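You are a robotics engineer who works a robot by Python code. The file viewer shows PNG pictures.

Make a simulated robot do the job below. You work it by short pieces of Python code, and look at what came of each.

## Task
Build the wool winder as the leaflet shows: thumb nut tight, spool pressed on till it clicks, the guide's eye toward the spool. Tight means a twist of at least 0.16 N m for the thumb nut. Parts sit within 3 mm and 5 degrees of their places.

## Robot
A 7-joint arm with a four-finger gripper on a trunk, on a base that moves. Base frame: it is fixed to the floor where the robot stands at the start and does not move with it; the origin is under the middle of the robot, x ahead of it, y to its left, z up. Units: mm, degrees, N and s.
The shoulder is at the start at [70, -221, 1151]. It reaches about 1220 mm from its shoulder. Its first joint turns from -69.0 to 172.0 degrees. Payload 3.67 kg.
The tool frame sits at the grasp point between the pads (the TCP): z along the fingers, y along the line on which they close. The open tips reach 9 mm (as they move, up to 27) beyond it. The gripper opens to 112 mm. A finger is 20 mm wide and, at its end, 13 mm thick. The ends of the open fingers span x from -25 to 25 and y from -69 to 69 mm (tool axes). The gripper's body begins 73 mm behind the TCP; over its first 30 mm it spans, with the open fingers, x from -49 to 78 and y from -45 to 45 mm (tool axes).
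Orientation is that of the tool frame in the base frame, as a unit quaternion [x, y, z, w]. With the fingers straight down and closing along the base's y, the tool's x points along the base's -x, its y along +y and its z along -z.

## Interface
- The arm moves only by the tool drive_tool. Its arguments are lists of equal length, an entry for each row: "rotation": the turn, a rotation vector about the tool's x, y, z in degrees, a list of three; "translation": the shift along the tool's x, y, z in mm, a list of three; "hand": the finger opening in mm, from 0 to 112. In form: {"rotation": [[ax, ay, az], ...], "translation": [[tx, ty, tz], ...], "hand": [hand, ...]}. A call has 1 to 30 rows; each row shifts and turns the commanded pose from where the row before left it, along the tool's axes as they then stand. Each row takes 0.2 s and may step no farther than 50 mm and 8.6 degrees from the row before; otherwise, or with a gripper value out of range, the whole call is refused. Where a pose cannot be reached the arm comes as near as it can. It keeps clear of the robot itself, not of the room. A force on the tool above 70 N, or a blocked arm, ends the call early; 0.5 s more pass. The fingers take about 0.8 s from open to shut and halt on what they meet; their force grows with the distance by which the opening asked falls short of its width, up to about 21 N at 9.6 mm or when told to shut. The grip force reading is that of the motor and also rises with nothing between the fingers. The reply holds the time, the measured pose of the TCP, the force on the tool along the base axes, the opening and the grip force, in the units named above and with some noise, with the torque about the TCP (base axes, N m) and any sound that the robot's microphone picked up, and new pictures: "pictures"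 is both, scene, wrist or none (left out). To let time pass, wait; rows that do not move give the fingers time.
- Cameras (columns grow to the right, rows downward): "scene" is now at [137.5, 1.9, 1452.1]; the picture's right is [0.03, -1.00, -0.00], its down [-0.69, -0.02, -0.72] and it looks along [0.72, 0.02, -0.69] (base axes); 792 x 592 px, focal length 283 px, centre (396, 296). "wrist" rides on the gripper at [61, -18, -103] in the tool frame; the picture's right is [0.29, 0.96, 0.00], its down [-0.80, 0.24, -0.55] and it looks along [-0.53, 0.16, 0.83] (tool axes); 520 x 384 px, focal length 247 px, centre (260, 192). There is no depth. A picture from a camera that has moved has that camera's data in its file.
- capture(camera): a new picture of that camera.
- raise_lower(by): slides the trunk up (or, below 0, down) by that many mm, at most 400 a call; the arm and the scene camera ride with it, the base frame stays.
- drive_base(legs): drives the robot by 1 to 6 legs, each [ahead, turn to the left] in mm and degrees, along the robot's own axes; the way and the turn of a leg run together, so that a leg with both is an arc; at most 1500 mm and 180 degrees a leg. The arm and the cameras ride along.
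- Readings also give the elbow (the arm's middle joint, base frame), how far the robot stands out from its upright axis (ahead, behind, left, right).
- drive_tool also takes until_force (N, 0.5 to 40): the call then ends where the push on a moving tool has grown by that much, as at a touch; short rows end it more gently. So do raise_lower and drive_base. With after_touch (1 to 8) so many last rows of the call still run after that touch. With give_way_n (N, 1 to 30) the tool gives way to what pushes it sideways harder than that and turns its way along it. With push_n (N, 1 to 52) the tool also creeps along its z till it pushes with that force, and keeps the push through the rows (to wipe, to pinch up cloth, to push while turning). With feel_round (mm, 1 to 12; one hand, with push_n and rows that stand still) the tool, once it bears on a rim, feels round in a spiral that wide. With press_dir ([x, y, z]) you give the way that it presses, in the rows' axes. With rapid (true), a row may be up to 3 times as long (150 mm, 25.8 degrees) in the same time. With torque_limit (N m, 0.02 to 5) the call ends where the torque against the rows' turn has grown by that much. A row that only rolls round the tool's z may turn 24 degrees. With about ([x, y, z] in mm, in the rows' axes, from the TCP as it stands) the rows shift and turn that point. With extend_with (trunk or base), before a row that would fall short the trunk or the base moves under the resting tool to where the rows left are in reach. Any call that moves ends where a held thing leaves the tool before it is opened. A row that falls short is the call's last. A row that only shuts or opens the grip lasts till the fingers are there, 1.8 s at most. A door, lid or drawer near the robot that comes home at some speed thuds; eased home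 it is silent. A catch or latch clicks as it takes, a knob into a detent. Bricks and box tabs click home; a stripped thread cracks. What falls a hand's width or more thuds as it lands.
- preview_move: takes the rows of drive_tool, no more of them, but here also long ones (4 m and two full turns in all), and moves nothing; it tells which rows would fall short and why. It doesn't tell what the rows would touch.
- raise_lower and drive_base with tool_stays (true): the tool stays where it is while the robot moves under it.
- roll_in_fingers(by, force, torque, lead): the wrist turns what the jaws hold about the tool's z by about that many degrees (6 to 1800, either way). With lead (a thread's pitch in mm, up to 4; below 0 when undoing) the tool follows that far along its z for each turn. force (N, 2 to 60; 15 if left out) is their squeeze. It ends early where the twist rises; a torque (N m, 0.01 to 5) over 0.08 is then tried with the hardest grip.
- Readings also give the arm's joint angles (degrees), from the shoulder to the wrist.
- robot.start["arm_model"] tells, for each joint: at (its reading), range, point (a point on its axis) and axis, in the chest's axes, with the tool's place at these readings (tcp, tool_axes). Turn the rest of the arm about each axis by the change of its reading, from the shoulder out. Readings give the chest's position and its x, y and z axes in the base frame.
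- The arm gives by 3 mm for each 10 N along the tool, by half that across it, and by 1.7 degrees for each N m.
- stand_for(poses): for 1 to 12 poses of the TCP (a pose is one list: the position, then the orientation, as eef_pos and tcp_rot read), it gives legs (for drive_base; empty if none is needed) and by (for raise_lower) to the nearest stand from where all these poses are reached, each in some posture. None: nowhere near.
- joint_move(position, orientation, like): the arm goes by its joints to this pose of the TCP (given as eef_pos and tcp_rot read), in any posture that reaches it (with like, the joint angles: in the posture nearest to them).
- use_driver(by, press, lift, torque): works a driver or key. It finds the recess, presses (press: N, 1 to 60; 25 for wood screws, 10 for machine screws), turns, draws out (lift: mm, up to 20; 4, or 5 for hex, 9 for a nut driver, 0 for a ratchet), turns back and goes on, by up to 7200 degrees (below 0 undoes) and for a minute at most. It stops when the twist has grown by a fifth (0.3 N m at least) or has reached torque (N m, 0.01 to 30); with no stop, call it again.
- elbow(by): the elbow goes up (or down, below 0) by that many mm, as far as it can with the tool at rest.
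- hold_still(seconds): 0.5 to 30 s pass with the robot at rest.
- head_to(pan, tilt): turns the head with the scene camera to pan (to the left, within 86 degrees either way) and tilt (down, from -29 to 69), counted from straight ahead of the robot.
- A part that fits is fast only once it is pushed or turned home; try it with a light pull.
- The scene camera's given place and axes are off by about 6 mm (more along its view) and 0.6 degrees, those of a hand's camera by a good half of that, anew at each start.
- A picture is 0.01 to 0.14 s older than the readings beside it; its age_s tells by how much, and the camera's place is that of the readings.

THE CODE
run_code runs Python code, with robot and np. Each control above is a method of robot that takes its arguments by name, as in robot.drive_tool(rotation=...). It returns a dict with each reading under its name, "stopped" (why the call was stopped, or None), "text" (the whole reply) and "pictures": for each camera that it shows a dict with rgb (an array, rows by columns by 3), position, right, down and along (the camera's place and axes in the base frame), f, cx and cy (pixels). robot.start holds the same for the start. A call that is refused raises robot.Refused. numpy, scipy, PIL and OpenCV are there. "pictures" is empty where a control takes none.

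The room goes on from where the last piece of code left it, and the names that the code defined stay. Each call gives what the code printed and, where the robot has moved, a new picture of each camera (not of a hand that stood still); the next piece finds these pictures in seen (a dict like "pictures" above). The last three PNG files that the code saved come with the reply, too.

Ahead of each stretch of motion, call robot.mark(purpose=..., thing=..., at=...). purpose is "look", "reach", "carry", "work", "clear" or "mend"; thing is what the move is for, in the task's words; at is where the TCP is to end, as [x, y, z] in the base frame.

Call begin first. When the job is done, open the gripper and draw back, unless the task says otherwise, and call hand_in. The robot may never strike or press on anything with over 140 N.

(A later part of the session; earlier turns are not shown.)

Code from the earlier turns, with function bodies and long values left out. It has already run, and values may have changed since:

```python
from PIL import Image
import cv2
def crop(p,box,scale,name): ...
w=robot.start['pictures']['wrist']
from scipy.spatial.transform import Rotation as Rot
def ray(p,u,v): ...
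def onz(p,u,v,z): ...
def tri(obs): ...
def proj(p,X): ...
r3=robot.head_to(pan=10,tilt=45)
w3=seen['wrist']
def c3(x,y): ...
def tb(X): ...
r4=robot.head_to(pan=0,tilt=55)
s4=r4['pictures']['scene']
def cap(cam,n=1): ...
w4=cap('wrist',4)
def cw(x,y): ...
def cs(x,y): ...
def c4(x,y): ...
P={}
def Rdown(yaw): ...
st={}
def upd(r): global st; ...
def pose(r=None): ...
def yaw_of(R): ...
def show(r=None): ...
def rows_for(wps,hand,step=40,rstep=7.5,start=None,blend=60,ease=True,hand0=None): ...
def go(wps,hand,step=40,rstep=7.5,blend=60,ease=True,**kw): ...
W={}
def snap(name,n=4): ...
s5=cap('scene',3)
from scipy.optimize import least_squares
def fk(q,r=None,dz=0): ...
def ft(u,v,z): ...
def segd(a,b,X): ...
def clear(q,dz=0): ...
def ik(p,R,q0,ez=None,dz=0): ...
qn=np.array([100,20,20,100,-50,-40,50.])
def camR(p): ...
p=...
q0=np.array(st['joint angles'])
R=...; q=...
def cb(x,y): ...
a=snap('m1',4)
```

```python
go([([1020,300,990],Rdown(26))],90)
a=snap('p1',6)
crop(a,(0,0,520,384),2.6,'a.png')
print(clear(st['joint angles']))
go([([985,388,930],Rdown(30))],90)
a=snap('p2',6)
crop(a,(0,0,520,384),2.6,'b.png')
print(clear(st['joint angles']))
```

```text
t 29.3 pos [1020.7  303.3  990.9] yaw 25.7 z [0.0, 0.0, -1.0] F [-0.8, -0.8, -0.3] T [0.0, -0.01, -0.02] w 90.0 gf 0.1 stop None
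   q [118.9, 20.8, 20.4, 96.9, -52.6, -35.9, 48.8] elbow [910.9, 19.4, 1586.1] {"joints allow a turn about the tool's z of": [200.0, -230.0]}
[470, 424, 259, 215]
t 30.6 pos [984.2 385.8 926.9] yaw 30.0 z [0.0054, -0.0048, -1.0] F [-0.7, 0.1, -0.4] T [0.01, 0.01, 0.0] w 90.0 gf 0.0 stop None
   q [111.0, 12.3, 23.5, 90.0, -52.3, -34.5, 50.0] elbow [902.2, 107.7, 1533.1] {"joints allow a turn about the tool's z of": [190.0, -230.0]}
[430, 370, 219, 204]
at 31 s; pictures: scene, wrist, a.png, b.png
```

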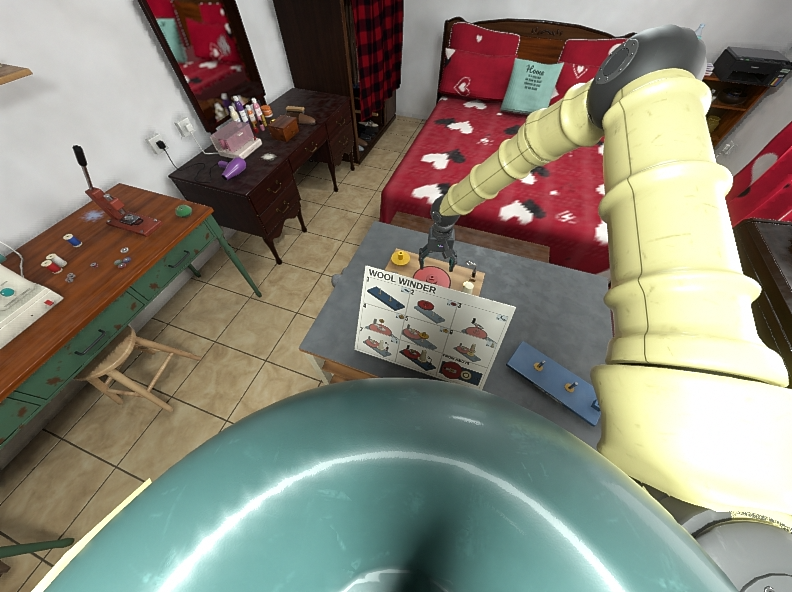

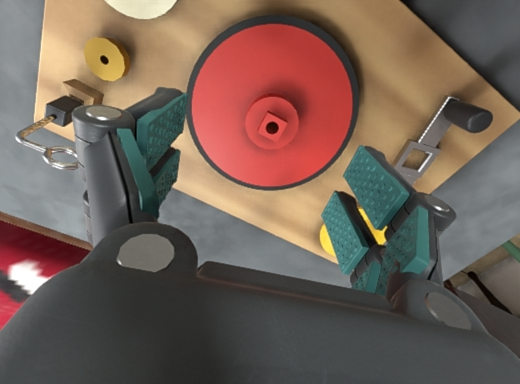

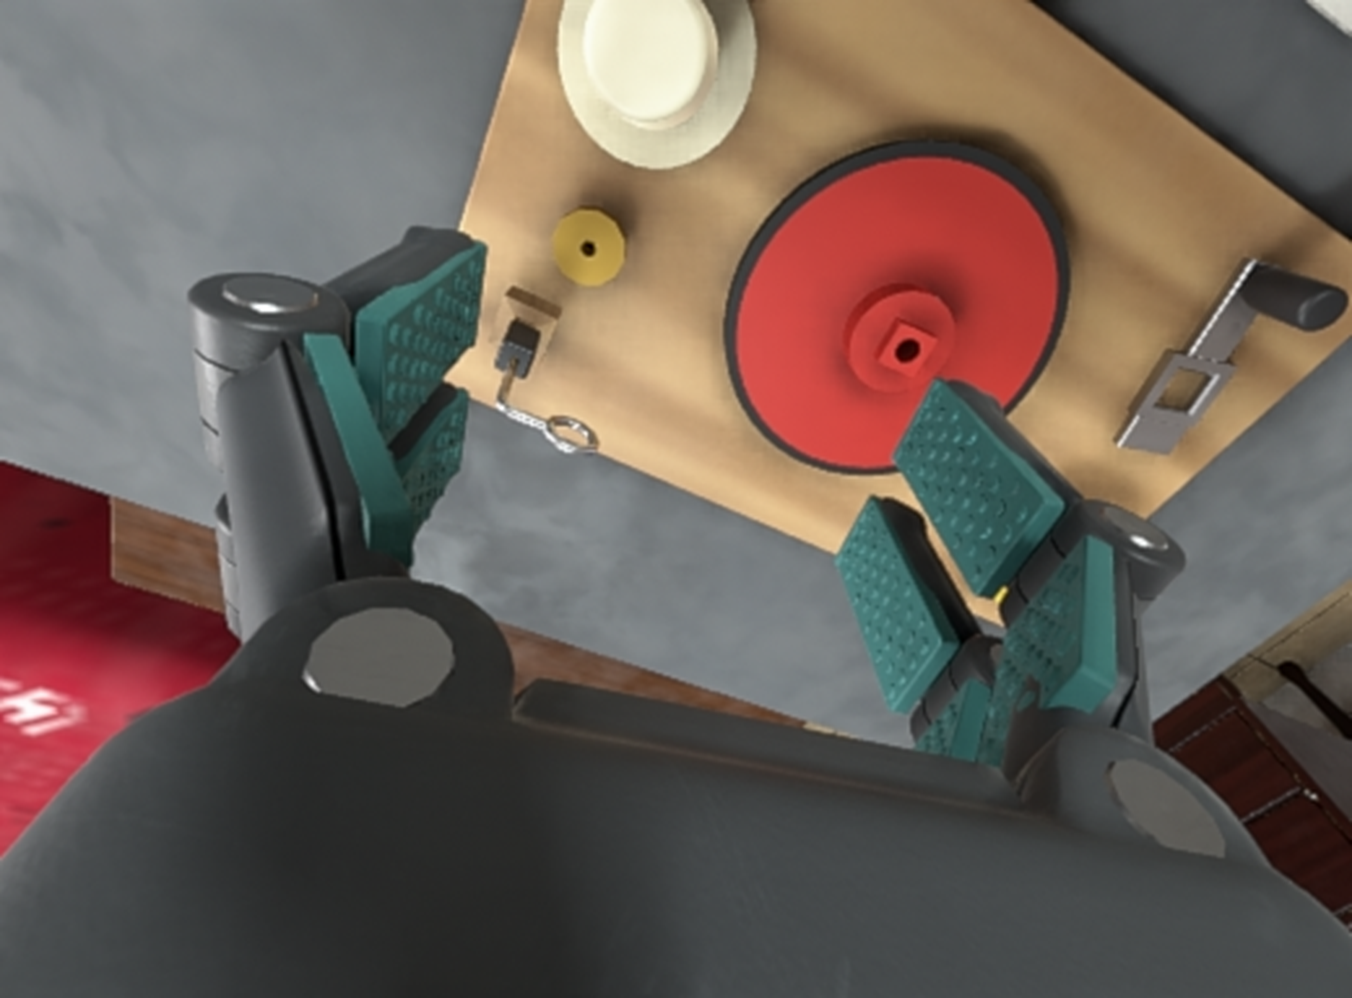

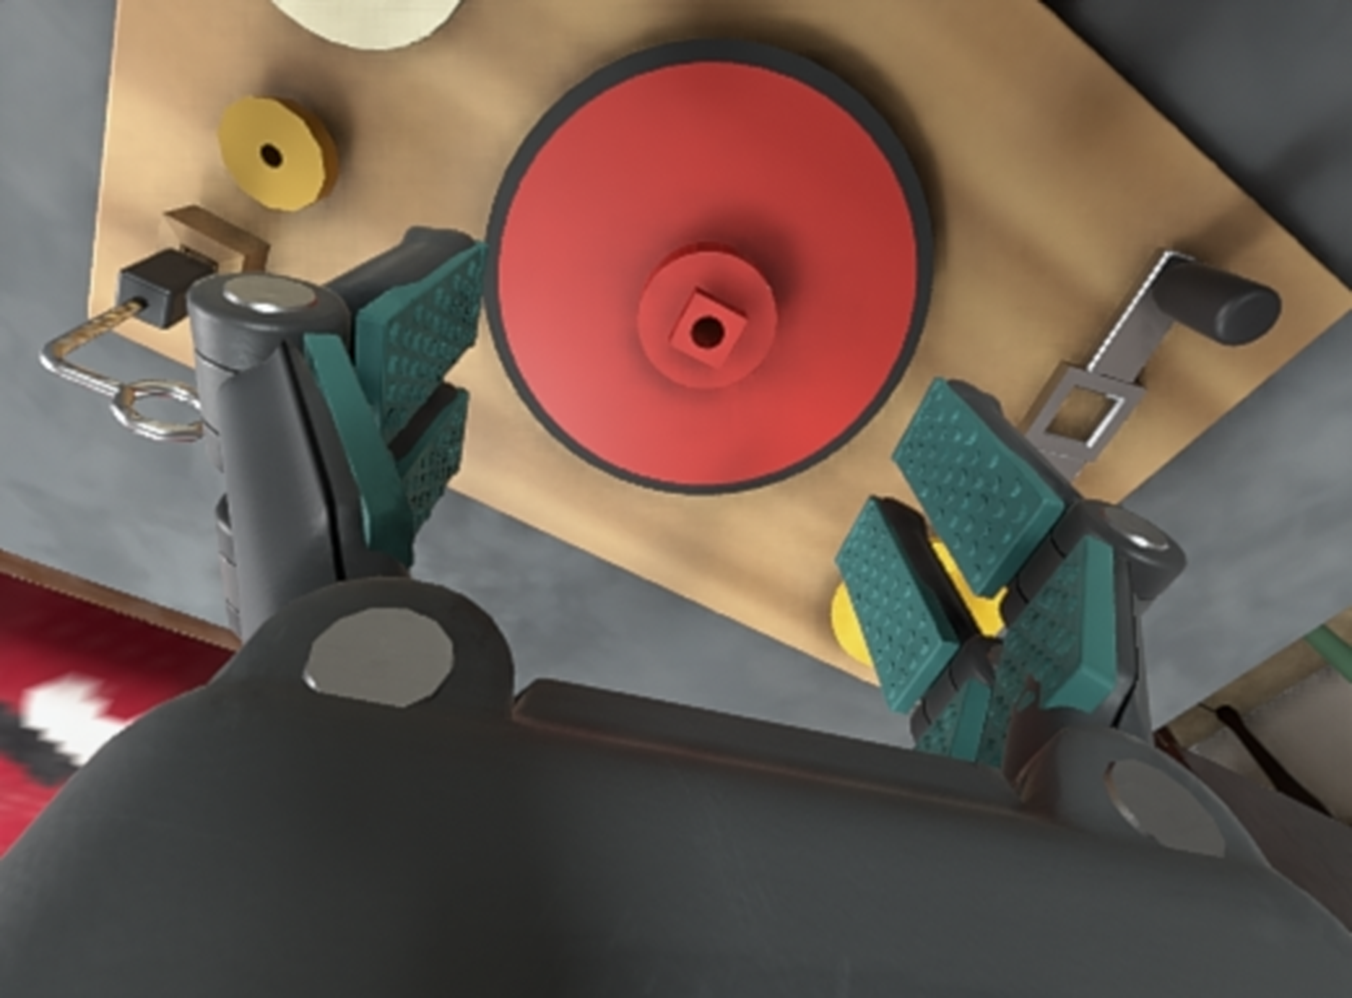

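```python
from PIL import ImageDraw
W['w0']=w;W['w3']=w3;W['w4']=w4;W['s4']=s4;W['s5']=s5
w['tcp']=pose(robot.start);w3['tcp']=pose(r3);w4['tcp']=pose(r4)
def montage(items,name,h=10,sc=12,cols=6):
    n=len(items);S=2*h*sc;im=Image.new('RGB',(S*min(cols,n),S*((n+cols-1)//cols)))
    for i,(k,u,v,*lab) in enumerate(items):
        src=Image.fromarray(W[k]['rgb'])
        t=src.transform((S,S),Image.AFFINE,(1/sc,0,u-h,0,1/sc,v-h),Image.BICUBIC);d=ImageDraw.Draw(t)
        c=S/2
        for a,b in [((c-14,c),(c-4,c)),((c+4,c),(c+14,c)),((c,c-14),(c,c-4)),((c,c+4),(c,c+14))]: d.line([a,b],fill=(255,0,255))
        d.text((3,3),'%d %s %s %.1f,%.1f'%(i,k,lab[0] if lab else '',u,v),fill=(255,255,0));d.rectangle([0,0,S-1,S-1],outline=(0,0,0))
        im.paste(t,(S*(i%cols),S*(i//cols)))
    im.save(name)
def dark(k,u,v,r,ch=0):
    I=W[k]['rgb'][:,:,ch].astype(float);yy,xx=np.mgrid[:I.shape[0],:I.shape[1]]+.5
    for _ in range(3):
        d=np.hypot(xx-u,yy-v);bg=np.median(I[(d>r)&(d<r+1.5)]);lo=np.percentile(I[d<r],5)
        wt=np.clip(((bg-I)/(bg-lo)-.25)/.4,0,1)*(d<r);u,v=(wt*xx).sum()/wt.sum(),(wt*yy).sum()/wt.sum()
    return (k,round(u,2),round(v,2))
OB={'redhole':[('b1',507.1,325.5),dark('m1',507.7,194,5),dark('p1',349,134,7),dark('p2',272.3,127.3,9)],
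'nuthole':[('w4',328.9,179.4),dark('m1',410,173.5,4),dark('p1',226,95.4,5),dark('p2',104.2,59.6,7)],
'b_nr':[('w4',333.7,127.5),('m1',452.5,45.5)],
'b_nl':[('w4',450.4,166.5),('p2',519.8,112.5)],
'b_fr':[('w4',300,196.5),('p2',33.8,120.3),('m1',347.5,191),('w3',348.3,263)],
't_fr':[('w4',152,199),('m1',38,195.5),('p1',42.5,191),('w3',231,263.5)],
'wash1':[('w0',313.2,249.2),('w3',300.4,194.3),('w4',265,63),('b1',305.3,167.8)],
'wash2':[('w0',273.6,237.2),('w3',270.6,184.2),('w4',228.5,31),('b1',225.5,121.3)],
'sock':[('w0',239.4,231.8),('w3',245.3,178.2),('w4',196.5,2.5),('b1',139.6,79.5)],
}
montage([(k,u,v,n) for n,o in OB.items() for k,u,v in o],'a.png')
FP=[('w4',156,90.5,'L1'),('w4',153,151.5,'L3'),('w4',386,159,'R1'),('w4',366.5,187.5,'R2'),('w4',356,205,'R3'),('w4',341,229,'R4'),
('m1',186,93.5,'L1'),('m1',179,150.5,'L3'),('m1',360.5,146,'R1'),('m1',343,175,'R2'),('m1',335.5,191.5,'R3'),('m1',321.5,215,'R4')]
crop(W['m1'],(120,75,420,285),5,'b.png')
```

```text
at 31 s; pictures: a.png, b.png
```

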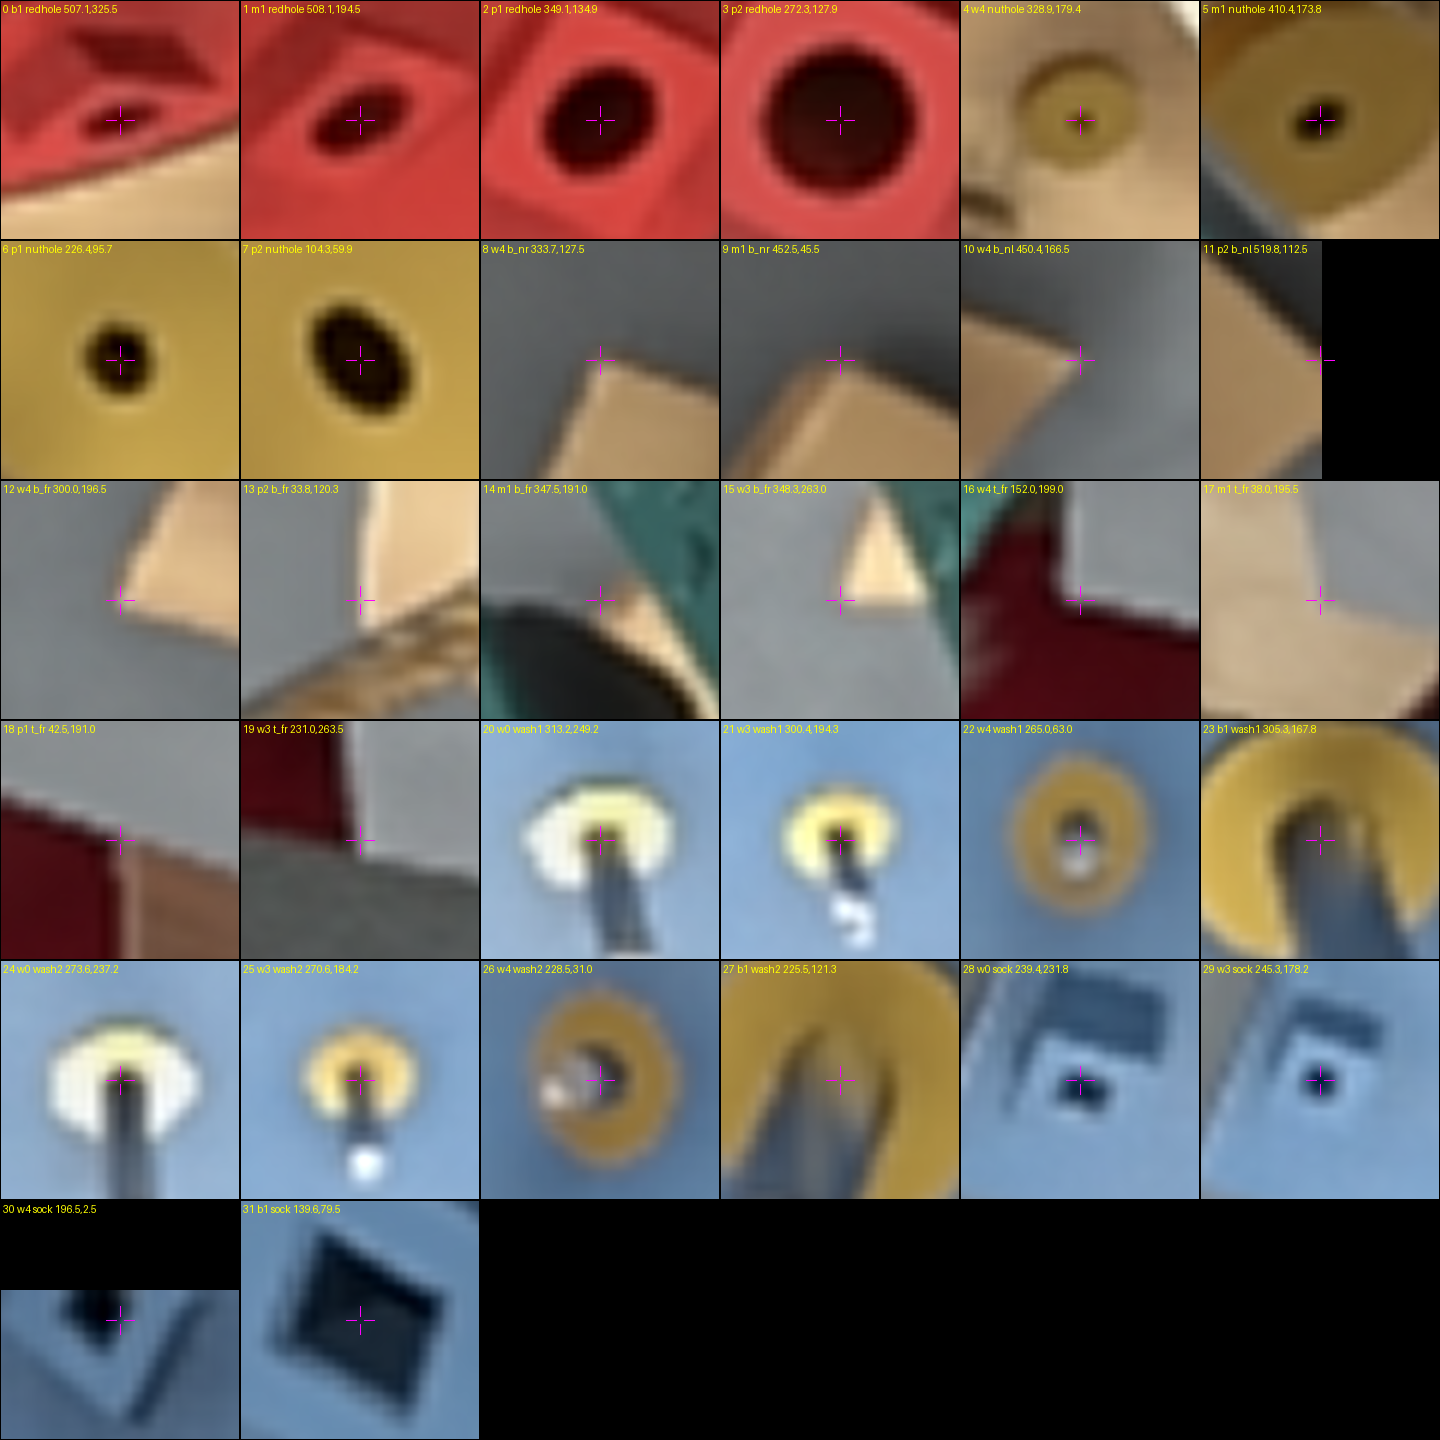

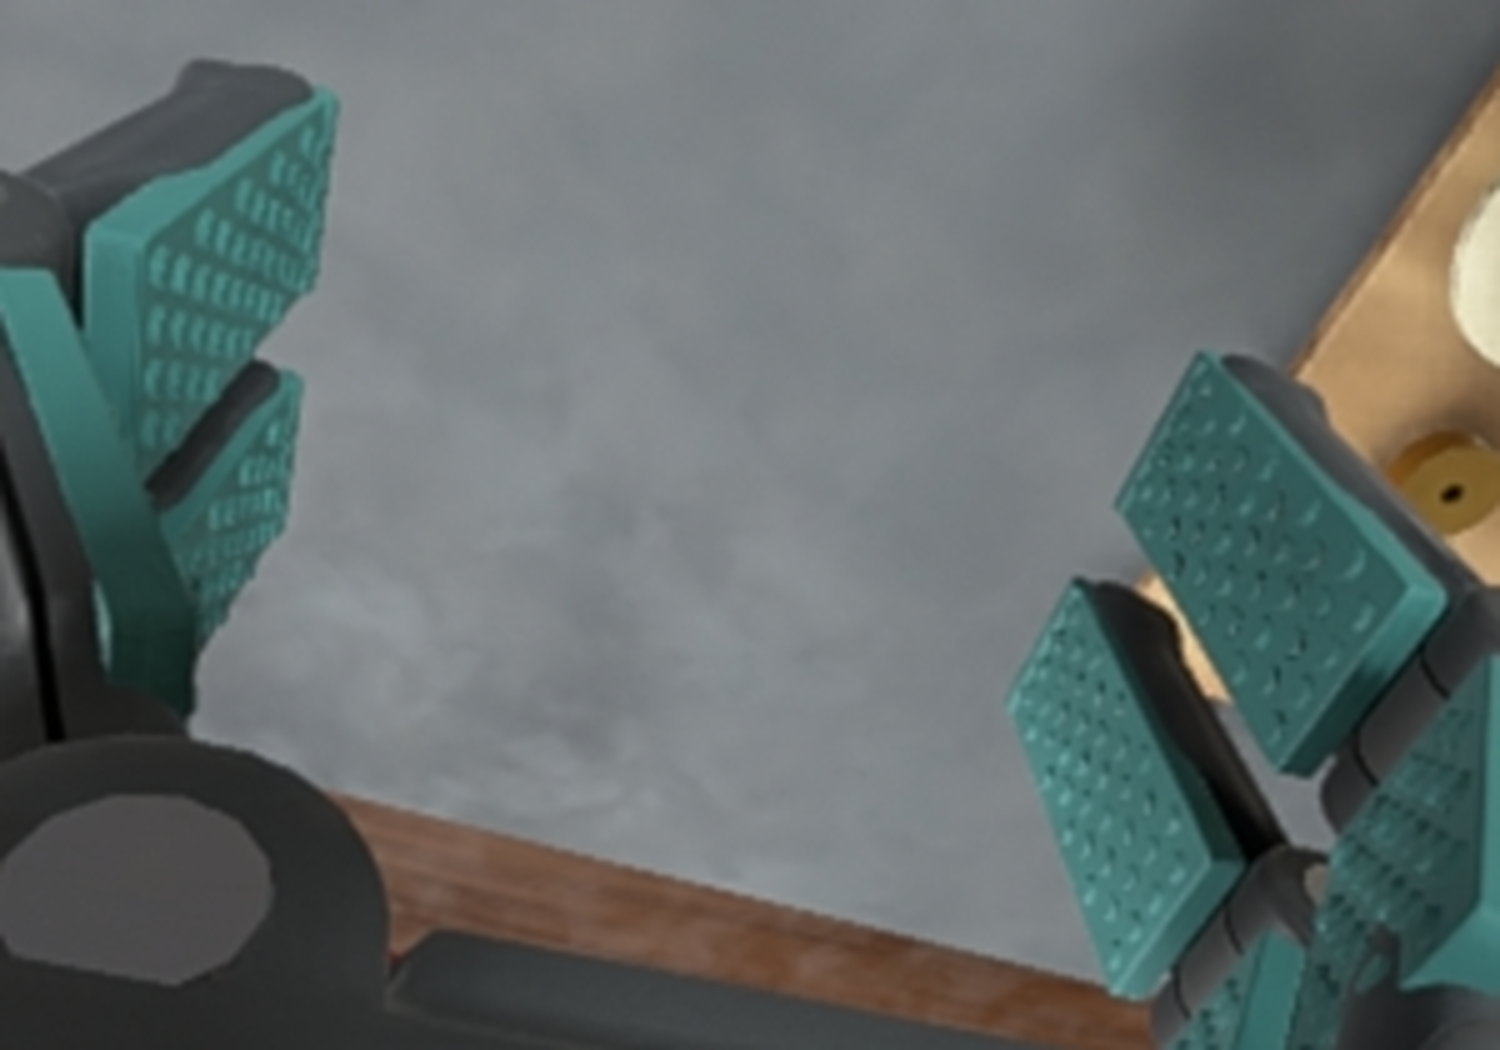

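```python
OB['b_nl']=[('w4',450.8,166.3)];del OB['b_nl']
OB['b_nr']=[('w4',333.6,127.2),('m1',453,45.5)]
OB['b_fr']=[('w4',299.6,197),('w3',348.3,263.4)]
OB['t_fr']=[('w4',150.7,198.7),('m1',38,196)]
OB['wash1']=[('w0',313.1,248.9),('w3',300.4,193.9),('w4',265,62.7),('b1',305.3,167.8)]
OB['wash2']=[('w0',273.9,237.5),('w3',270.7,184.0),('w4',228.9,30.8),('b1',225.5,121.3)]
OB['sock']=[('w0',239.7,232.8),('w3',245.3,178.4),('w4',194.6,1.6),('b1',139.4,79.8)]
OB['p2top']=[('w3',271.1,191.2),('b1',219.5,136.2)]
FO=[(90,sx,sy,back,120+x/5,75+y/5) for sx,sy,back,x,y in [(2,-1,0,339,97),(1,-1,0,316,290),(-1,-1,0,302,378),(-2,-1,0,287,522),(2,1,0,1200,350),(1,1,0,1114,503),(-1,1,0,1072,580),(-2,1,0,1004,704),(2,-1,1,138,240),(2,1,1,1412,588),(1,1,1,1281,770),(-1,1,1,1215,858),(-2,1,1,1110,992)]]
def mount():
    ks=[k for k in W if 'tcp' in W[k]]
    T=np.array([W[k]['tcp'][1].inv().apply(W[k]['position']-W[k]['tcp'][0]) for k in ks])
    Rm=Rot.concatenate([W[k]['tcp'][1].inv()*camR(W[k]) for k in ks])
    return T.mean(0),Rm.mean(),T
MT,MR,T_=mount();print(T_,MT)
def pj(Rc,c,X,f=246.9):
    Y=Rc.inv().apply(np.array(X)-c);return np.array([260,192])+f*Y[...,:2]/Y[...,2:]
def ba(OB,sp=.3,sr=.05,fing=True,verbose=True,same_z=[]):
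    ks=sorted({o[0] for v in OB.values() for o in v});ns=list(OB)
    X0=[tri([(W[k],u,v) for k,u,v in OB[n]])[0] for n in ns]
    x0=np.r_[np.zeros(6),[25,5,.5,14,-25],np.zeros(6*len(ks)),np.ravel(X0)]
    def f(x,v=False):
        dt,dR=x[:3],Rot.from_rotvec(np.radians(x[3:6]));a,b,g,zt,zb=x[6:11];N=x[11:11+6*len(ks)].reshape(-1,6);X=x[11+6*len(ks):].reshape(-1,3)
        res=[dt/[2.5,2.5,4],x[3:6]/.3,(N[:,:3]/sp).ravel(),(N[:,3:]/sr).ravel(),[(a-25)/.7,(b-5)/.7,(g-.4)/.5,(zt-14)/20,(zb+25)/20]]
        C={k:(camR(W[k])*Rot.from_rotvec(np.radians(N[i,3:]))*dR,W[k]['position']+camR(W[k]).apply(dt)+N[i,:3]) for i,k in enumerate(ks)}
        for n,Xn in zip(ns,X):
            e=[pj(*C[k],Xn)-[u,vv] for k,u,vv in OB[n]];res+=[np.ravel(e)/.3]
            if v: print(n,Xn,np.linalg.norm(e,axis=1))
        for n1,n2 in same_z: res.append([(X[ns.index(n1)][2]-X[ns.index(n2)][2])/.1])
        if fing:
            e=[pj(MR*dR,MT+MR.apply(dt),[np.sign(sx)*(a if abs(sx)==2 else b),sy*(o/2+g),zb if bk else zt])-[u,vv] for o,sx,sy,bk,u,vv in FO];res+=[np.ravel(e)/.7]
            if v: print('fing',np.linalg.norm(e,axis=1))
        return np.concatenate(res)
    s_=least_squares(f,x0,loss='soft_l1',f_scale=2);sd=np.sqrt(np.diag(np.linalg.inv(s_.jac.T@s_.jac)))
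    if verbose: f(s_.x,True)
    print('cost',s_.cost,'d',s_.x[:11],'sd',sd[:11])
    return s_.x[:6],dict(zip(ns,s_.x[11+6*len(ks):].reshape(-1,3))),dict(zip(ks,s_.x[11:11+6*len(ks)].reshape(-1,6)))
ba(OB,fing=False,same_z=[('wash1','wash2')])
DC,XP,NZ=ba(OB,same_z=[('wash1','wash2')]);print(NZ)
```

```text
[[  60.86  -18.96 -101.04]
 [  60.95  -17.02 -100.73]
 [  61.69  -19.18  -99.6 ]
 [  61.25  -18.76 -102.02]
 [  61.53  -17.18 -100.86]
 [  61.94  -18.87 -100.76]
 [  61.1   -18.23  -99.5 ]] [  61.33  -18.31 -100.64]
redhole [980.83 395.31 835.01] [0.14 0.1  0.14 0.09]
nuthole [1042.04  273.39  817.73] [0.22 0.09 0.38 0.14]
b_nr [917.38 182.97 804.94] [0.68 0.22]
b_fr [1147.85  247.38  802.26] [0.08 0.09]
t_fr [1423.67 -151.22  793.53] [0.2 0.1]
wash1 [887.86 -59.   815.87] [0.04 0.07 0.12 0.06]
wash2 [ 879.43 -158.54  815.87] [0.25 0.08 0.16 0.19]
sock [ 873.27 -238.38  832.64] [0.32 0.18 0.25 0.22]
p2top [ 880.14 -158.65  855.13] [0.11 0.03]
cost 12.224899237769954 d [  1.49   1.2    1.55   0.09  -0.43   0.12  25.     5.     0.4   14.
 -25.  ] sd [ 2.2   2.42  3.77  0.07  0.09  0.11  0.7   0.7   0.5  20.   20.  ]
redhole [983.   393.21 835.21] [0.11 0.1  0.13 0.08]
nuthole [1044.01  271.18  817.68] [0.3  0.08 0.38 0.14]
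b_nr [919.14 180.78 805.29] [0.78 0.24]
b_fr [1149.81  244.76  801.89] [0.1  0.11]
t_fr [1425.27 -154.44  792.57] [0.17 0.08]
wash1 [889.32 -61.35 815.23] [0.03 0.09 0.06 0.01]
wash2 [ 880.68 -161.12  815.23] [0.2  0.03 0.19 0.18]
sock [ 874.42 -241.16  831.93] [0.32 0.21 0.38 0.27]
p2top [ 881.81 -161.26  853.84] [0.15 0.04]
fing [1.27 1.66 0.68 0.94 1.03 1.23 1.43 1.56 4.26 0.54 1.78 1.34 1.21]
cost 41.65322123596264 d [ -1.74   1.48   1.48   0.15  -0.4    0.25  24.66   5.31   0.55  22.1
 -23.23] sd [0.23 1.89 2.85 0.07 0.08 0.07 0.3  0.2  0.46 3.48 3.38]
{'b1': array([-0.09,  0.47, -0.2 ,  0.  ,  0.03,  0.03]), 'm1': array([-0.16, -0.14, -0.03,  0.03,  0.01, -0.05]), 'p1': array([ 0.02, -0.24,  0.06,  0.02, -0.02, -0.01]), 'p2': array([ 0.07,  0.17, -0.07, -0.02,  0.01,  0.  ]), 'w0': array([ 0.06, -0.16,  0.03, -0.01, -0.05,  0.  ]), 'w3': array([ 0.08,  0.04,  0.06, -0.04,  0.01, -0.  ]), 'w4': array([ 0.01, -0.06,  0.15, -0.  , -0.  ,  0.01])}
at 31 s; pictures: none, as the robot has not moved
```

```python
def cc(k):
    p=W[k] if isinstance(k,str) else k
    Rc=camR(p);M=(Rc*Rot.from_rotvec(np.radians(DC[3:]))).as_matrix()
    q=dict(p);q['position']=p['position']+Rc.apply(DC[:3]);q['right'],q['down'],q['along']=M.T;return q
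def ortho(k,c,half,sc,yaw=0):
    # top view on plane z=c[2]; picture up = heading yaw
    n=int(2*half*sc);g=(np.arange(n)+.5)/sc-half;a,b=np.meshgrid(g,g)
    e1=np.array([np.sin(np.radians(yaw)),-np.cos(np.radians(yaw)),0]);e2=-np.array([np.cos(np.radians(yaw)),np.sin(np.radians(yaw)),0])
    X=np.array(c)+a[...,None]*e1+b[...,None]*e2;p=cc(k);uv=(proj(p,X)-.5).astype(np.float32)
    im=Image.fromarray(cv2.remap(p['rgb'],uv[...,0],uv[...,1],cv2.INTER_CUBIC));d=ImageDraw.Draw(im)
    for t in np.arange(-(half//10)*10,half+1,10):
        for t2 in np.arange(-(half//10)*10,half+1,10):
            x,y=(t+half)*sc,(t2+half)*sc;L=7 if t==t2==0 else 2
            d.line([(x-L,y),(x+L,y)],fill=(0,255,255));d.line([(x,y-L),(x,y+L)],fill=(0,255,255))
    d.text((3,3),'%s %s'%(k if isinstance(k,str) else '',np.round(c,1)),fill=(255,255,0))
    return im
def tile(ims,name,cols=3):
    w_=max(i.width for i in ims);h_=max(i.height for i in ims);im=Image.new('RGB',(w_*min(cols,len(ims)),h_*((len(ims)+cols-1)//cols)))
    for i,t in enumerate(ims): im.paste(t,(w_*(i%cols),h_*(i//cols)))
    im.save(name)
def circ(c,r,n=72):
    t=np.linspace(0,2*np.pi,n+1);return np.array(c)+r*np.c_[np.cos(t),np.sin(t),0*t]
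def over(k,curves,box=None,sc=5,m=15,size=None):
    p=cc(k);uv=[proj(p,c) for c in curves]
    if box is None:
        A=np.concatenate(uv);box=(*(A.min(0)-m),*(A.max(0)+m))
    if size: sc=size/max(box[2]-box[0],box[3]-box[1])
    im=Image.fromarray(p['rgb']).transform((int((box[2]-box[0])*sc),int((box[3]-box[1])*sc)),Image.AFFINE,(1/sc,0,box[0],0,1/sc,box[1]),Image.BICUBIC);d=ImageDraw.Draw(im)
    for i,c in enumerate(uv):
        for x,y in (c-box[:2])*sc: d.ellipse([x-1,y-1,x+1,y+1],fill=[(0,255,255),(0,255,0),(255,0,255),(255,255,0),(0,0,255)][i%5])
    return im
from scipy.ndimage import map_coordinates,gaussian_filter
def edges(k,c,r,rng=3,ang=(0,360),n=60,thr=4):
    p=cc(k);I=p['rgb'].astype(float);out=[]
    for t in np.radians(np.linspace(*ang,n,endpoint=False)):
        rs=np.arange(r-rng,r+rng,.1);X=np.array(c)+rs[:,None]*[np.cos(t),np.sin(t),0];uv=proj(p,X)
        if uv.min()<2 or uv[:,0].max()>518 or uv[:,1].max()>382: continue
        v=np.stack([map_coordinates(I[...,j],[uv[:,1]-.5,uv[:,0]-.5],order=1) for j in range(3)],1)
        g=np.linalg.norm(gaussian_filter(v,(4,0),order=(1,0),mode='nearest'),axis=1)*10;i=g.argmax()
        if g[i]>thr and 2<i<len(g)-3: out.append((k,*uv[i]))
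    return out
def fitc(E,c,r,z=None):
    RY=[ray(cc(k),u,v) for k,u,v in E];O=np.array([a for a,b in RY]);D=np.array([b for a,b in RY])
    def f(x):
        zz=x[2] if z is None else z;X=O+D*((zz-O[:,2])/D[:,2])[:,None];return np.r_[np.hypot(X[:,0]-x[0],X[:,1]-x[1])-x[3],(x[2]-zz)]
    s_=least_squares(f,[*c,r],loss='cauchy',f_scale=.25);return s_.x,round(float(np.median(abs(s_.fun))),2),len(E)
def fitcirc(ks,c,r,rng=3,z=None,ang=(0,360),it=2):
    for i in range(it):
        E=sum([edges(k,c,r,rng if i==0 else min(rng,1.5),ang) for k in ks],[]);x,e,n=fitc(E,c,r,z);c,r=x[:3],x[3]
    return x,e,n
c=XP['redhole']
print(fitcirc(['p1','p2'],[c[0],c[1],812],70,2.5))
print(fitcirc(['p1','p2'],[c[0],c[1],827],22,2.5))
tile([ortho('p1',c,30,10),ortho('p2',c,30,10)]+[over(k,[circ([*c[:2],827],22),circ([*c[:2],812],22)],size=600) for k in ['m1','b1']],'a.png',2)
```

```text
(array([982.82, 392.84, 814.69,  68.69]), 0.2, 117)
(array([982.85, 392.92, 827.95,  21.92]), 0.19, 116)
at 31 s; pictures: a.png
```

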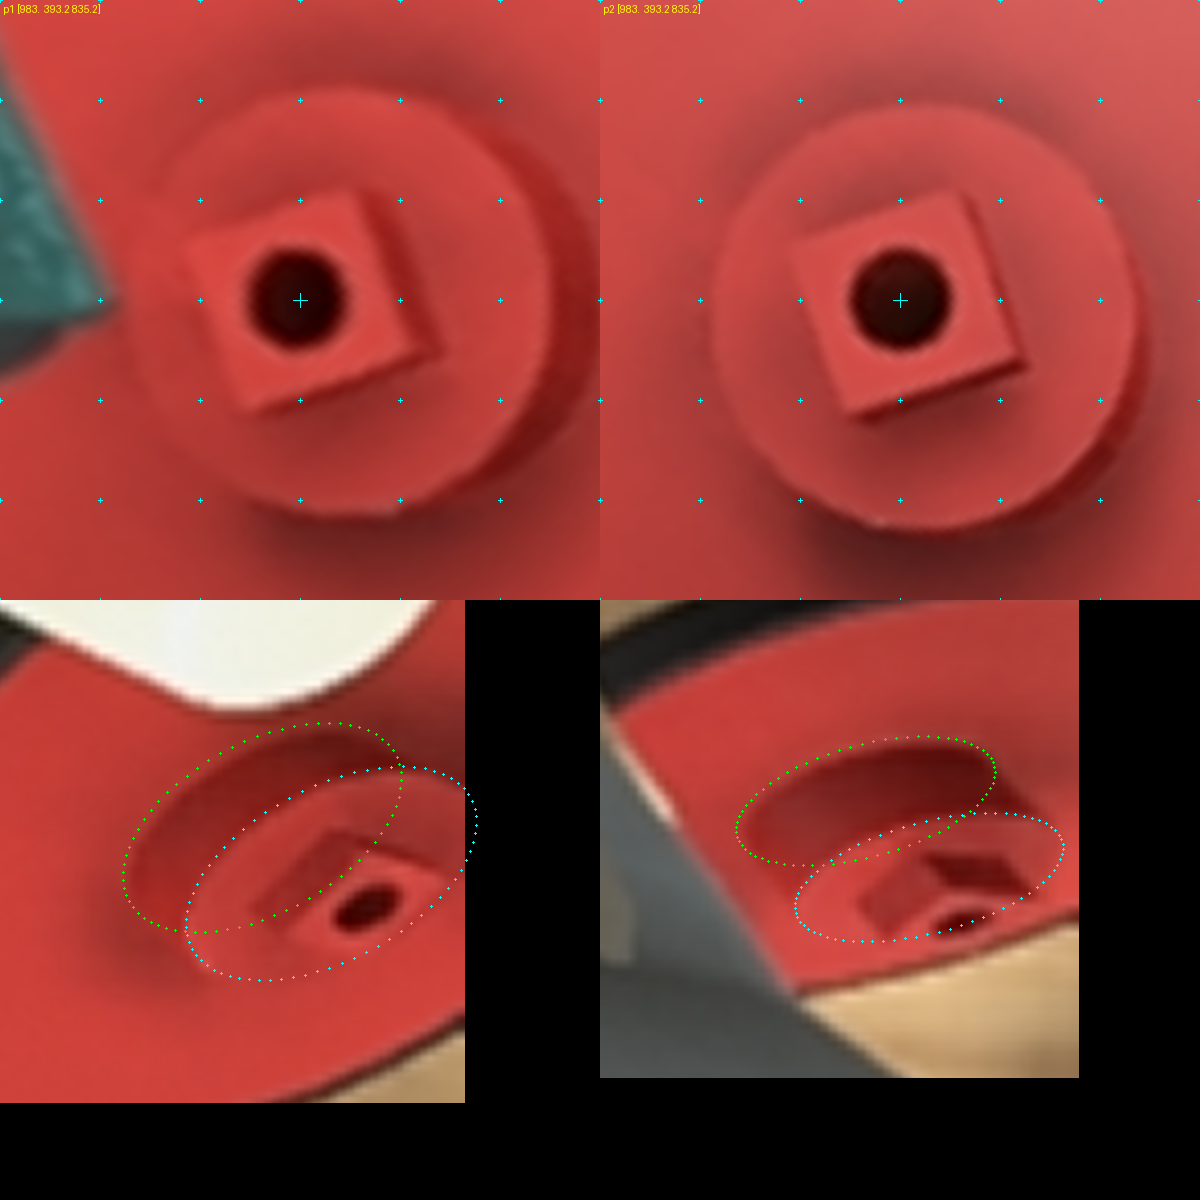

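```python
def tcp_from(p):
    R=camR(p)*MR.inv();return p['position']-R.apply(MT),R
def now():
    return tcp_from(robot.capture(camera='wrist')['pictures']['wrist'])
def go(wps,hand,step=40,rstep=7.5,blend=60,ease=True,start=None,**kw):
    rows=rows_for(wps,hand,step,rstep,blend=blend,ease=ease,start=start or now())
    assert len(rows['hand'])<=30,len(rows['hand'])
    r=upd(robot.drive_tool(**rows,**kw));show(r);p,R=now()
    print('   cam-tcp',p,'yaw %.2f'%yaw_of(R),'tilt',np.degrees(R.apply([0,0,1])[:2]),'err',p-wps[-1][0]);return r
for k in W:
    if 'tcp' in W[k]: p,R=tcp_from(W[k]);print(k,p,yaw_of(R),np.degrees(R.apply([0,0,1])[:2]))
go([([983,393,872],Rdown(30))],62,step=30)
a=snap('p3',6)
crop(a,(120,55,420,285),5,'a.png')
crop(w4,(120,75,460,285),4.5,'b.png')
```

```text
b1 [ 849.53 -134.49  961.6 ] 10.140942498266025 [-0.01 -0.29]
m1 [1080.53   40.2  1020.19] 19.85521948789634 [-0.13  0.08]
p1 [1020.5   302.43  989.77] 25.72130362550995 [-0.12  0.01]
p2 [984.39 385.45 928.23] 30.07360307797911 [ 0.28 -0.31]
w0 [ 570.18 -281.06 1123.27] 0.12916567334755283 [-0.01  0.05]
w3 [ 569.53 -282.31 1351.75] 0.06400931724002987 [0.07 0.06]
w4 [ 888.91  -69.86 1352.2 ] 16.619012583031175 [0.1  0.08]
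t 31.8 pos [983.4 394.5 872.5] yaw 30.0 z [-0.003, 0.0033, -1.0] F [0.4, -0.9, -0.1] T [0.01, -0.02, 0.03] w 61.9 gf 0.0 stop None
   q [105.6, 11.2, 23.6, 86.1, -53.2, -32.6, 50.1] elbow [908.2, 123.6, 1488.1] {"joints allow a turn about the tool's z of": [190.0, -230.0]}
   cam-tcp [984.22 392.74 872.9 ] yaw 30.12 tilt [-0.08  0.13] err [ 1.22 -0.26  0.9 ]
at 32 s; pictures: scene, wrist, a.png, b.png
```

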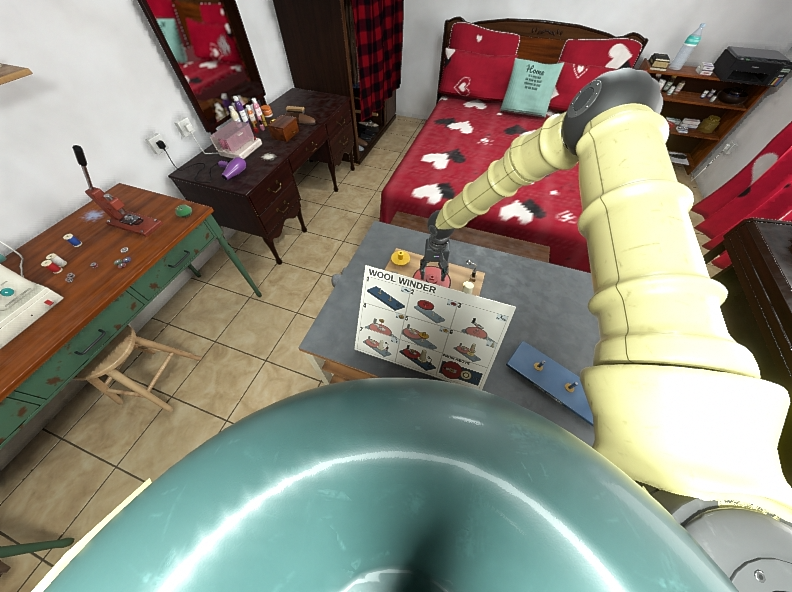

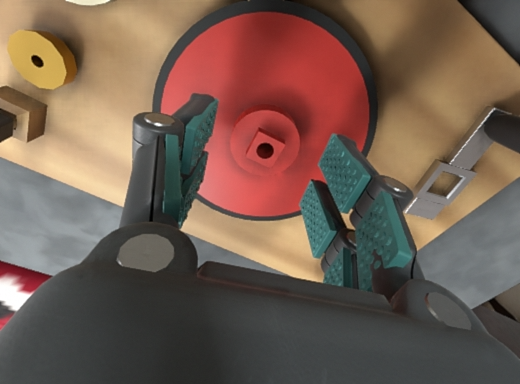

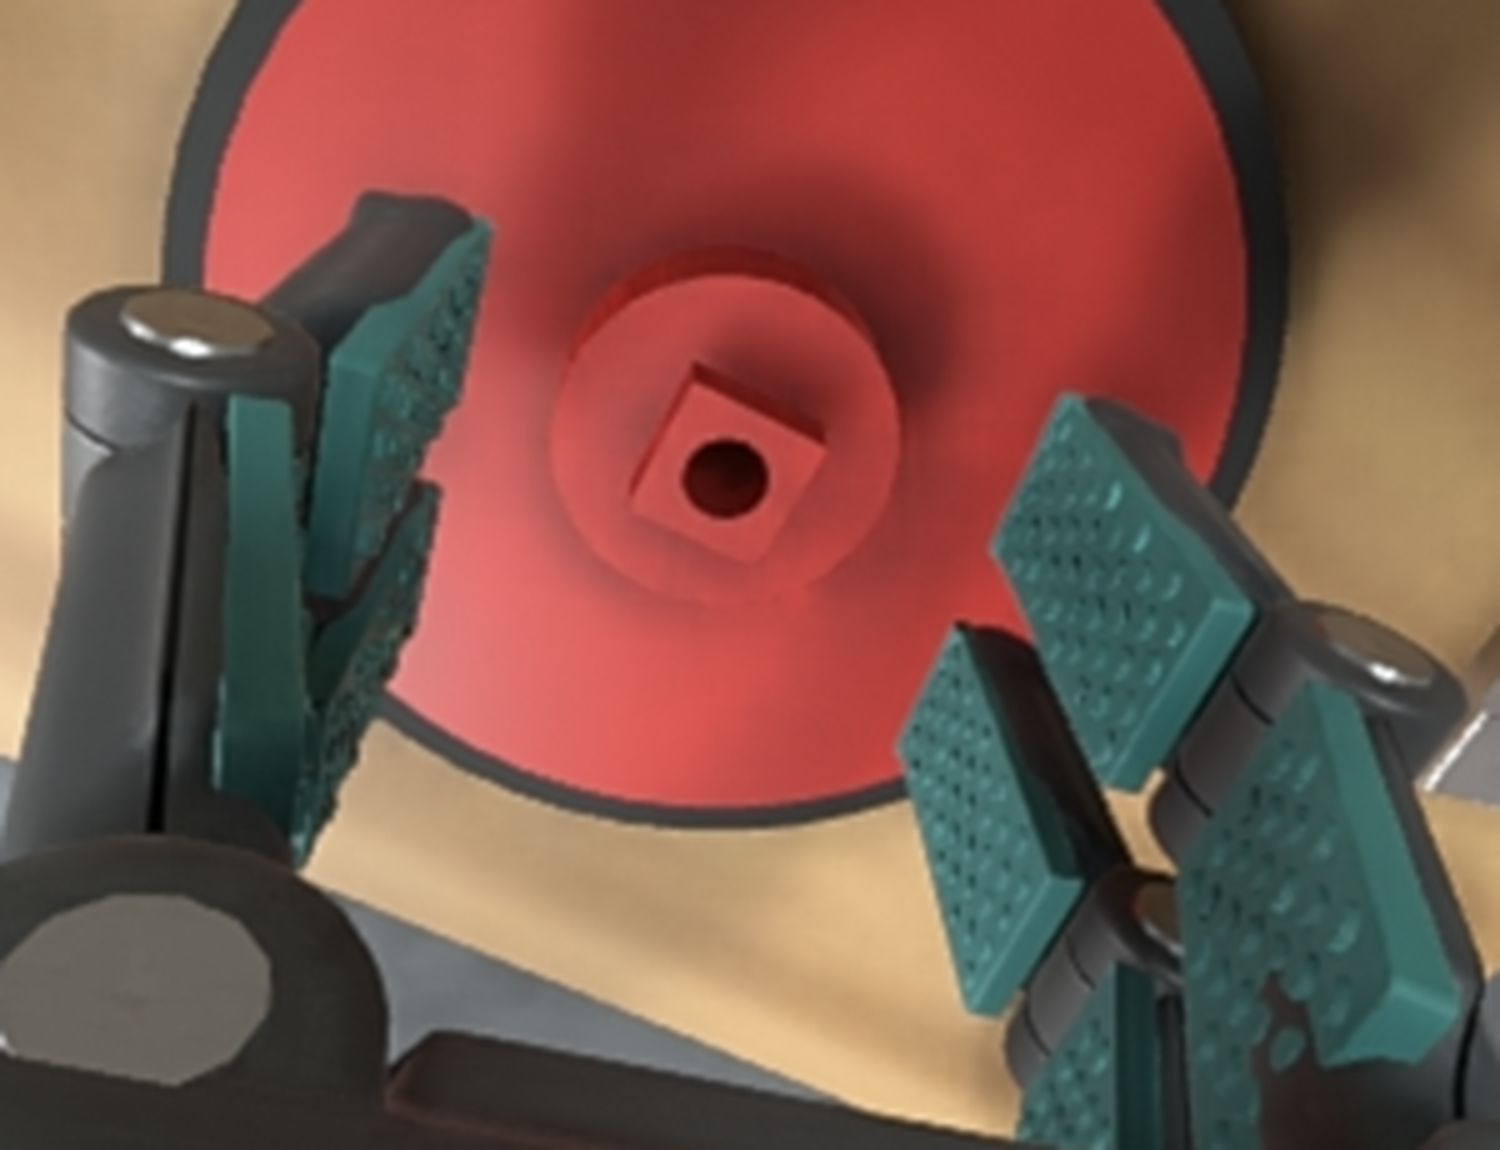

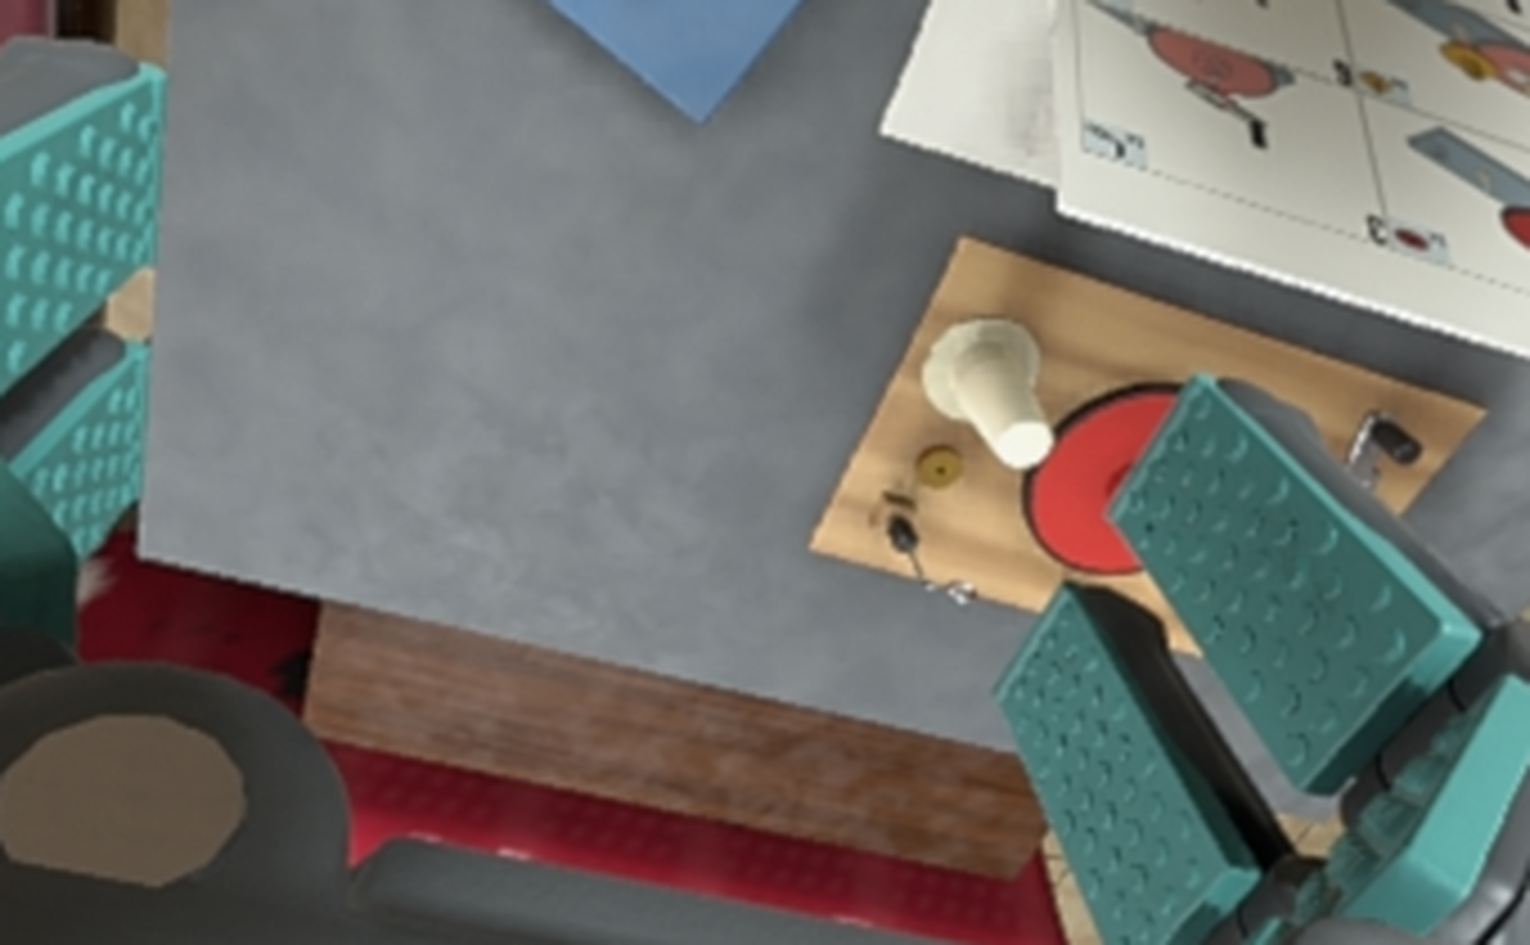

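```python
FO=[f for f in FO if f[0]==90 and not (f[2]==-1 and f[3]==1)]
FO+=[(62,sx,sy,back,120+x/5,55+y/5) for sx,sy,back,x,y in [(2,-1,0,493,225),(1,-1,0,461,404),(-1,-1,0,440,487),(2,1,0,1064,392),(1,1,0,988,545),(-1,1,0,953,624),(-2,1,0,893,748),(2,1,1,1222,598),(1,1,1,1108,783),(-1,1,1,1053,873),(-2,1,1,968,1010)]]
FO+=[(112,sx,sy,back,120+x/4.5,75+y/4.5) for sx,sy,back,x,y in [(2,-1,0,165,70),(1,-1,0,155,262),(-1,-1,0,147,348),(-2,-1,0,140,497),(2,1,0,1194,373),(1,1,0,1106,513),(-1,1,0,1062,583),(-2,1,0,992,693),(2,1,1,1444,622),(1,1,1,1300,790),(-1,1,1,1230,868)]]
OB['redhole'].append(dark('p3',265,151,11));OB['nuthole'].append(dark('p3',37.5,61,9))
def ba(OB,sp=.3,sr=.05,fing=True,verbose=True,same_z=[],same_xy=[]):
    ks=sorted({o[0] for v in OB.values() for o in v});ns=list(OB);ops=sorted({f[0] for f in FO});m=11+len(ops)
    X0=[tri([(W[k],u,v) for k,u,v in OB[n]])[0] for n in ns]
    x0=np.r_[np.zeros(6),[25,5,.5,45,0],[20]*len(ops),np.zeros(6*len(ks)),np.ravel(X0)]
    def f(x,v=False):
        dt,dR=x[:3],Rot.from_rotvec(np.radians(x[3:6]));a,b,g,Lp,gb=x[6:11];zt=dict(zip(ops,x[11:m]));N=x[m:m+6*len(ks)].reshape(-1,6);X=x[m+6*len(ks):].reshape(-1,3)
        res=[dt/[2.5,2.5,4],x[3:6]/.3,(N[:,:3]/sp).ravel(),(N[:,3:]/sr).ravel(),[(a-25)/.7,(b-5)/.7,(g-.4)/.5,(Lp-45)/20,gb/1]]
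        C={k:(camR(W[k])*Rot.from_rotvec(np.radians(N[i,3:]))*dR,W[k]['position']+camR(W[k]).apply(dt)+N[i,:3]) for i,k in enumerate(ks)}
        for n,Xn in zip(ns,X):
            e=[pj(*C[k],Xn)-[u,vv] for k,u,vv in OB[n]];res+=[np.ravel(e)/.3]
            if v: print(n,Xn,np.linalg.norm(e,axis=1))
        for n1,n2 in same_z: res.append([(X[ns.index(n1)][2]-X[ns.index(n2)][2])/.1])
        for n1,n2 in same_xy: res.append((X[ns.index(n1)][:2]-X[ns.index(n2)][:2])/.1)
        e=[pj(MR*dR,MT+MR.apply(dt),[np.sign(sx)*(a if abs(sx)==2 else b),sy*(o/2+g+gb*bk),zt[o]-Lp*bk])-[u,vv] for o,sx,sy,bk,u,vv in FO];res+=[np.ravel(e)/(1.2 if fing else 100)]
        if v: print('fing',np.linalg.norm(e,axis=1))
        return np.concatenate(res)
    s_=least_squares(f,x0,loss='soft_l1',f_scale=2);sd=np.sqrt(np.diag(np.linalg.inv(s_.jac.T@s_.jac)))
    if verbose: f(s_.x,True)
    print('cost',s_.cost,ops,'d',s_.x[:m],'sd',sd[:m],'cam in tool',MT+MR.apply(s_.x[:3]))
    return s_.x[:6],dict(zip(ns,s_.x[m+6*len(ks):].reshape(-1,3))),dict(zip(ks,s_.x[m:m+6*len(ks)].reshape(-1,6)))
DC,XP,NZ=ba(OB,same_z=[('wash1','wash2')],same_xy=[('wash2','p2top')]);print(NZ)
c=XP['redhole']
print(fitcirc(['p1','p2','p3'],[c[0],c[1],814],68.7,1.5))
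print(fitcirc(['p1','p2','p3'],[c[0],c[1],827],22,2.5))
```

```text
redhole [982.64 392.82 835.22] [0.15 0.11 0.06 0.25 0.17]
nuthole [1043.76  270.97  817.66] [0.29 0.03 0.33 0.26 0.1 ]
b_nr [918.99 180.41 805.32] [0.76 0.24]
b_fr [1149.53  244.46  802.44] [0.07 0.09]
t_fr [1425.41 -154.63  793.33] [0.18 0.09]
wash1 [889.12 -61.59 815.47] [0.01 0.05 0.11 0.05]
wash2 [ 880.56 -161.42  815.47] [0.26 0.09 0.2  0.17]
sock [ 874.23 -241.36  832.31] [0.3  0.16 0.34 0.23]
p2top [ 880.56 -161.43  856.27] [0.15 0.1 ]
fing [0.46 0.79 0.24 1.46 0.22 0.34 0.08 0.22 0.47 0.81 0.5  0.51 0.59 0.77
 0.44 0.18 0.56 0.28 0.44 0.6  0.56 0.09 0.49 0.68 0.44 0.7  1.06 0.26
 0.31 0.13 0.08 0.89 0.24 0.33]
cost 19.674891215085605 [62, 90, 112] d [-1.23  0.81  1.    0.07 -0.47  0.18 24.92  5.37  0.37 44.02  1.93 28.98
 22.44 13.28] sd [0.25 1.87 2.82 0.07 0.08 0.07 0.25 0.16 0.37 0.55 0.35 3.47 3.44 3.4 ] cam in tool [  59.8   -19.14 -100.26]
{'b1': array([ 0.08,  0.4 , -0.16, -0.01,  0.01,  0.03]), 'm1': array([-0.12, -0.12, -0.  ,  0.02,  0.01, -0.04]), 'p1': array([ 0.05, -0.26,  0.03,  0.02, -0.03, -0.01]), 'p2': array([ 0.17,  0.16, -0.17, -0.02,  0.01, -0.  ]), 'p3': array([-0.18,  0.03,  0.12,  0.01,  0.  ,  0.01]), 'w0': array([ 0.05, -0.19,  0.  ,  0.  , -0.06,  0.01]), 'w3': array([ 0.04,  0.07,  0.05, -0.03,  0.02, -0.  ]), 'w4': array([-0.09, -0.04,  0.14,  0.02,  0.01,  0.02])}
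(array([982.67, 392.66, 814.37,  68.61]), 0.2, 169)
(array([982.5 , 392.45, 828.35,  21.8 ]), 0.11, 172)
at 32 s; pictures: none, as the robot has not moved
```

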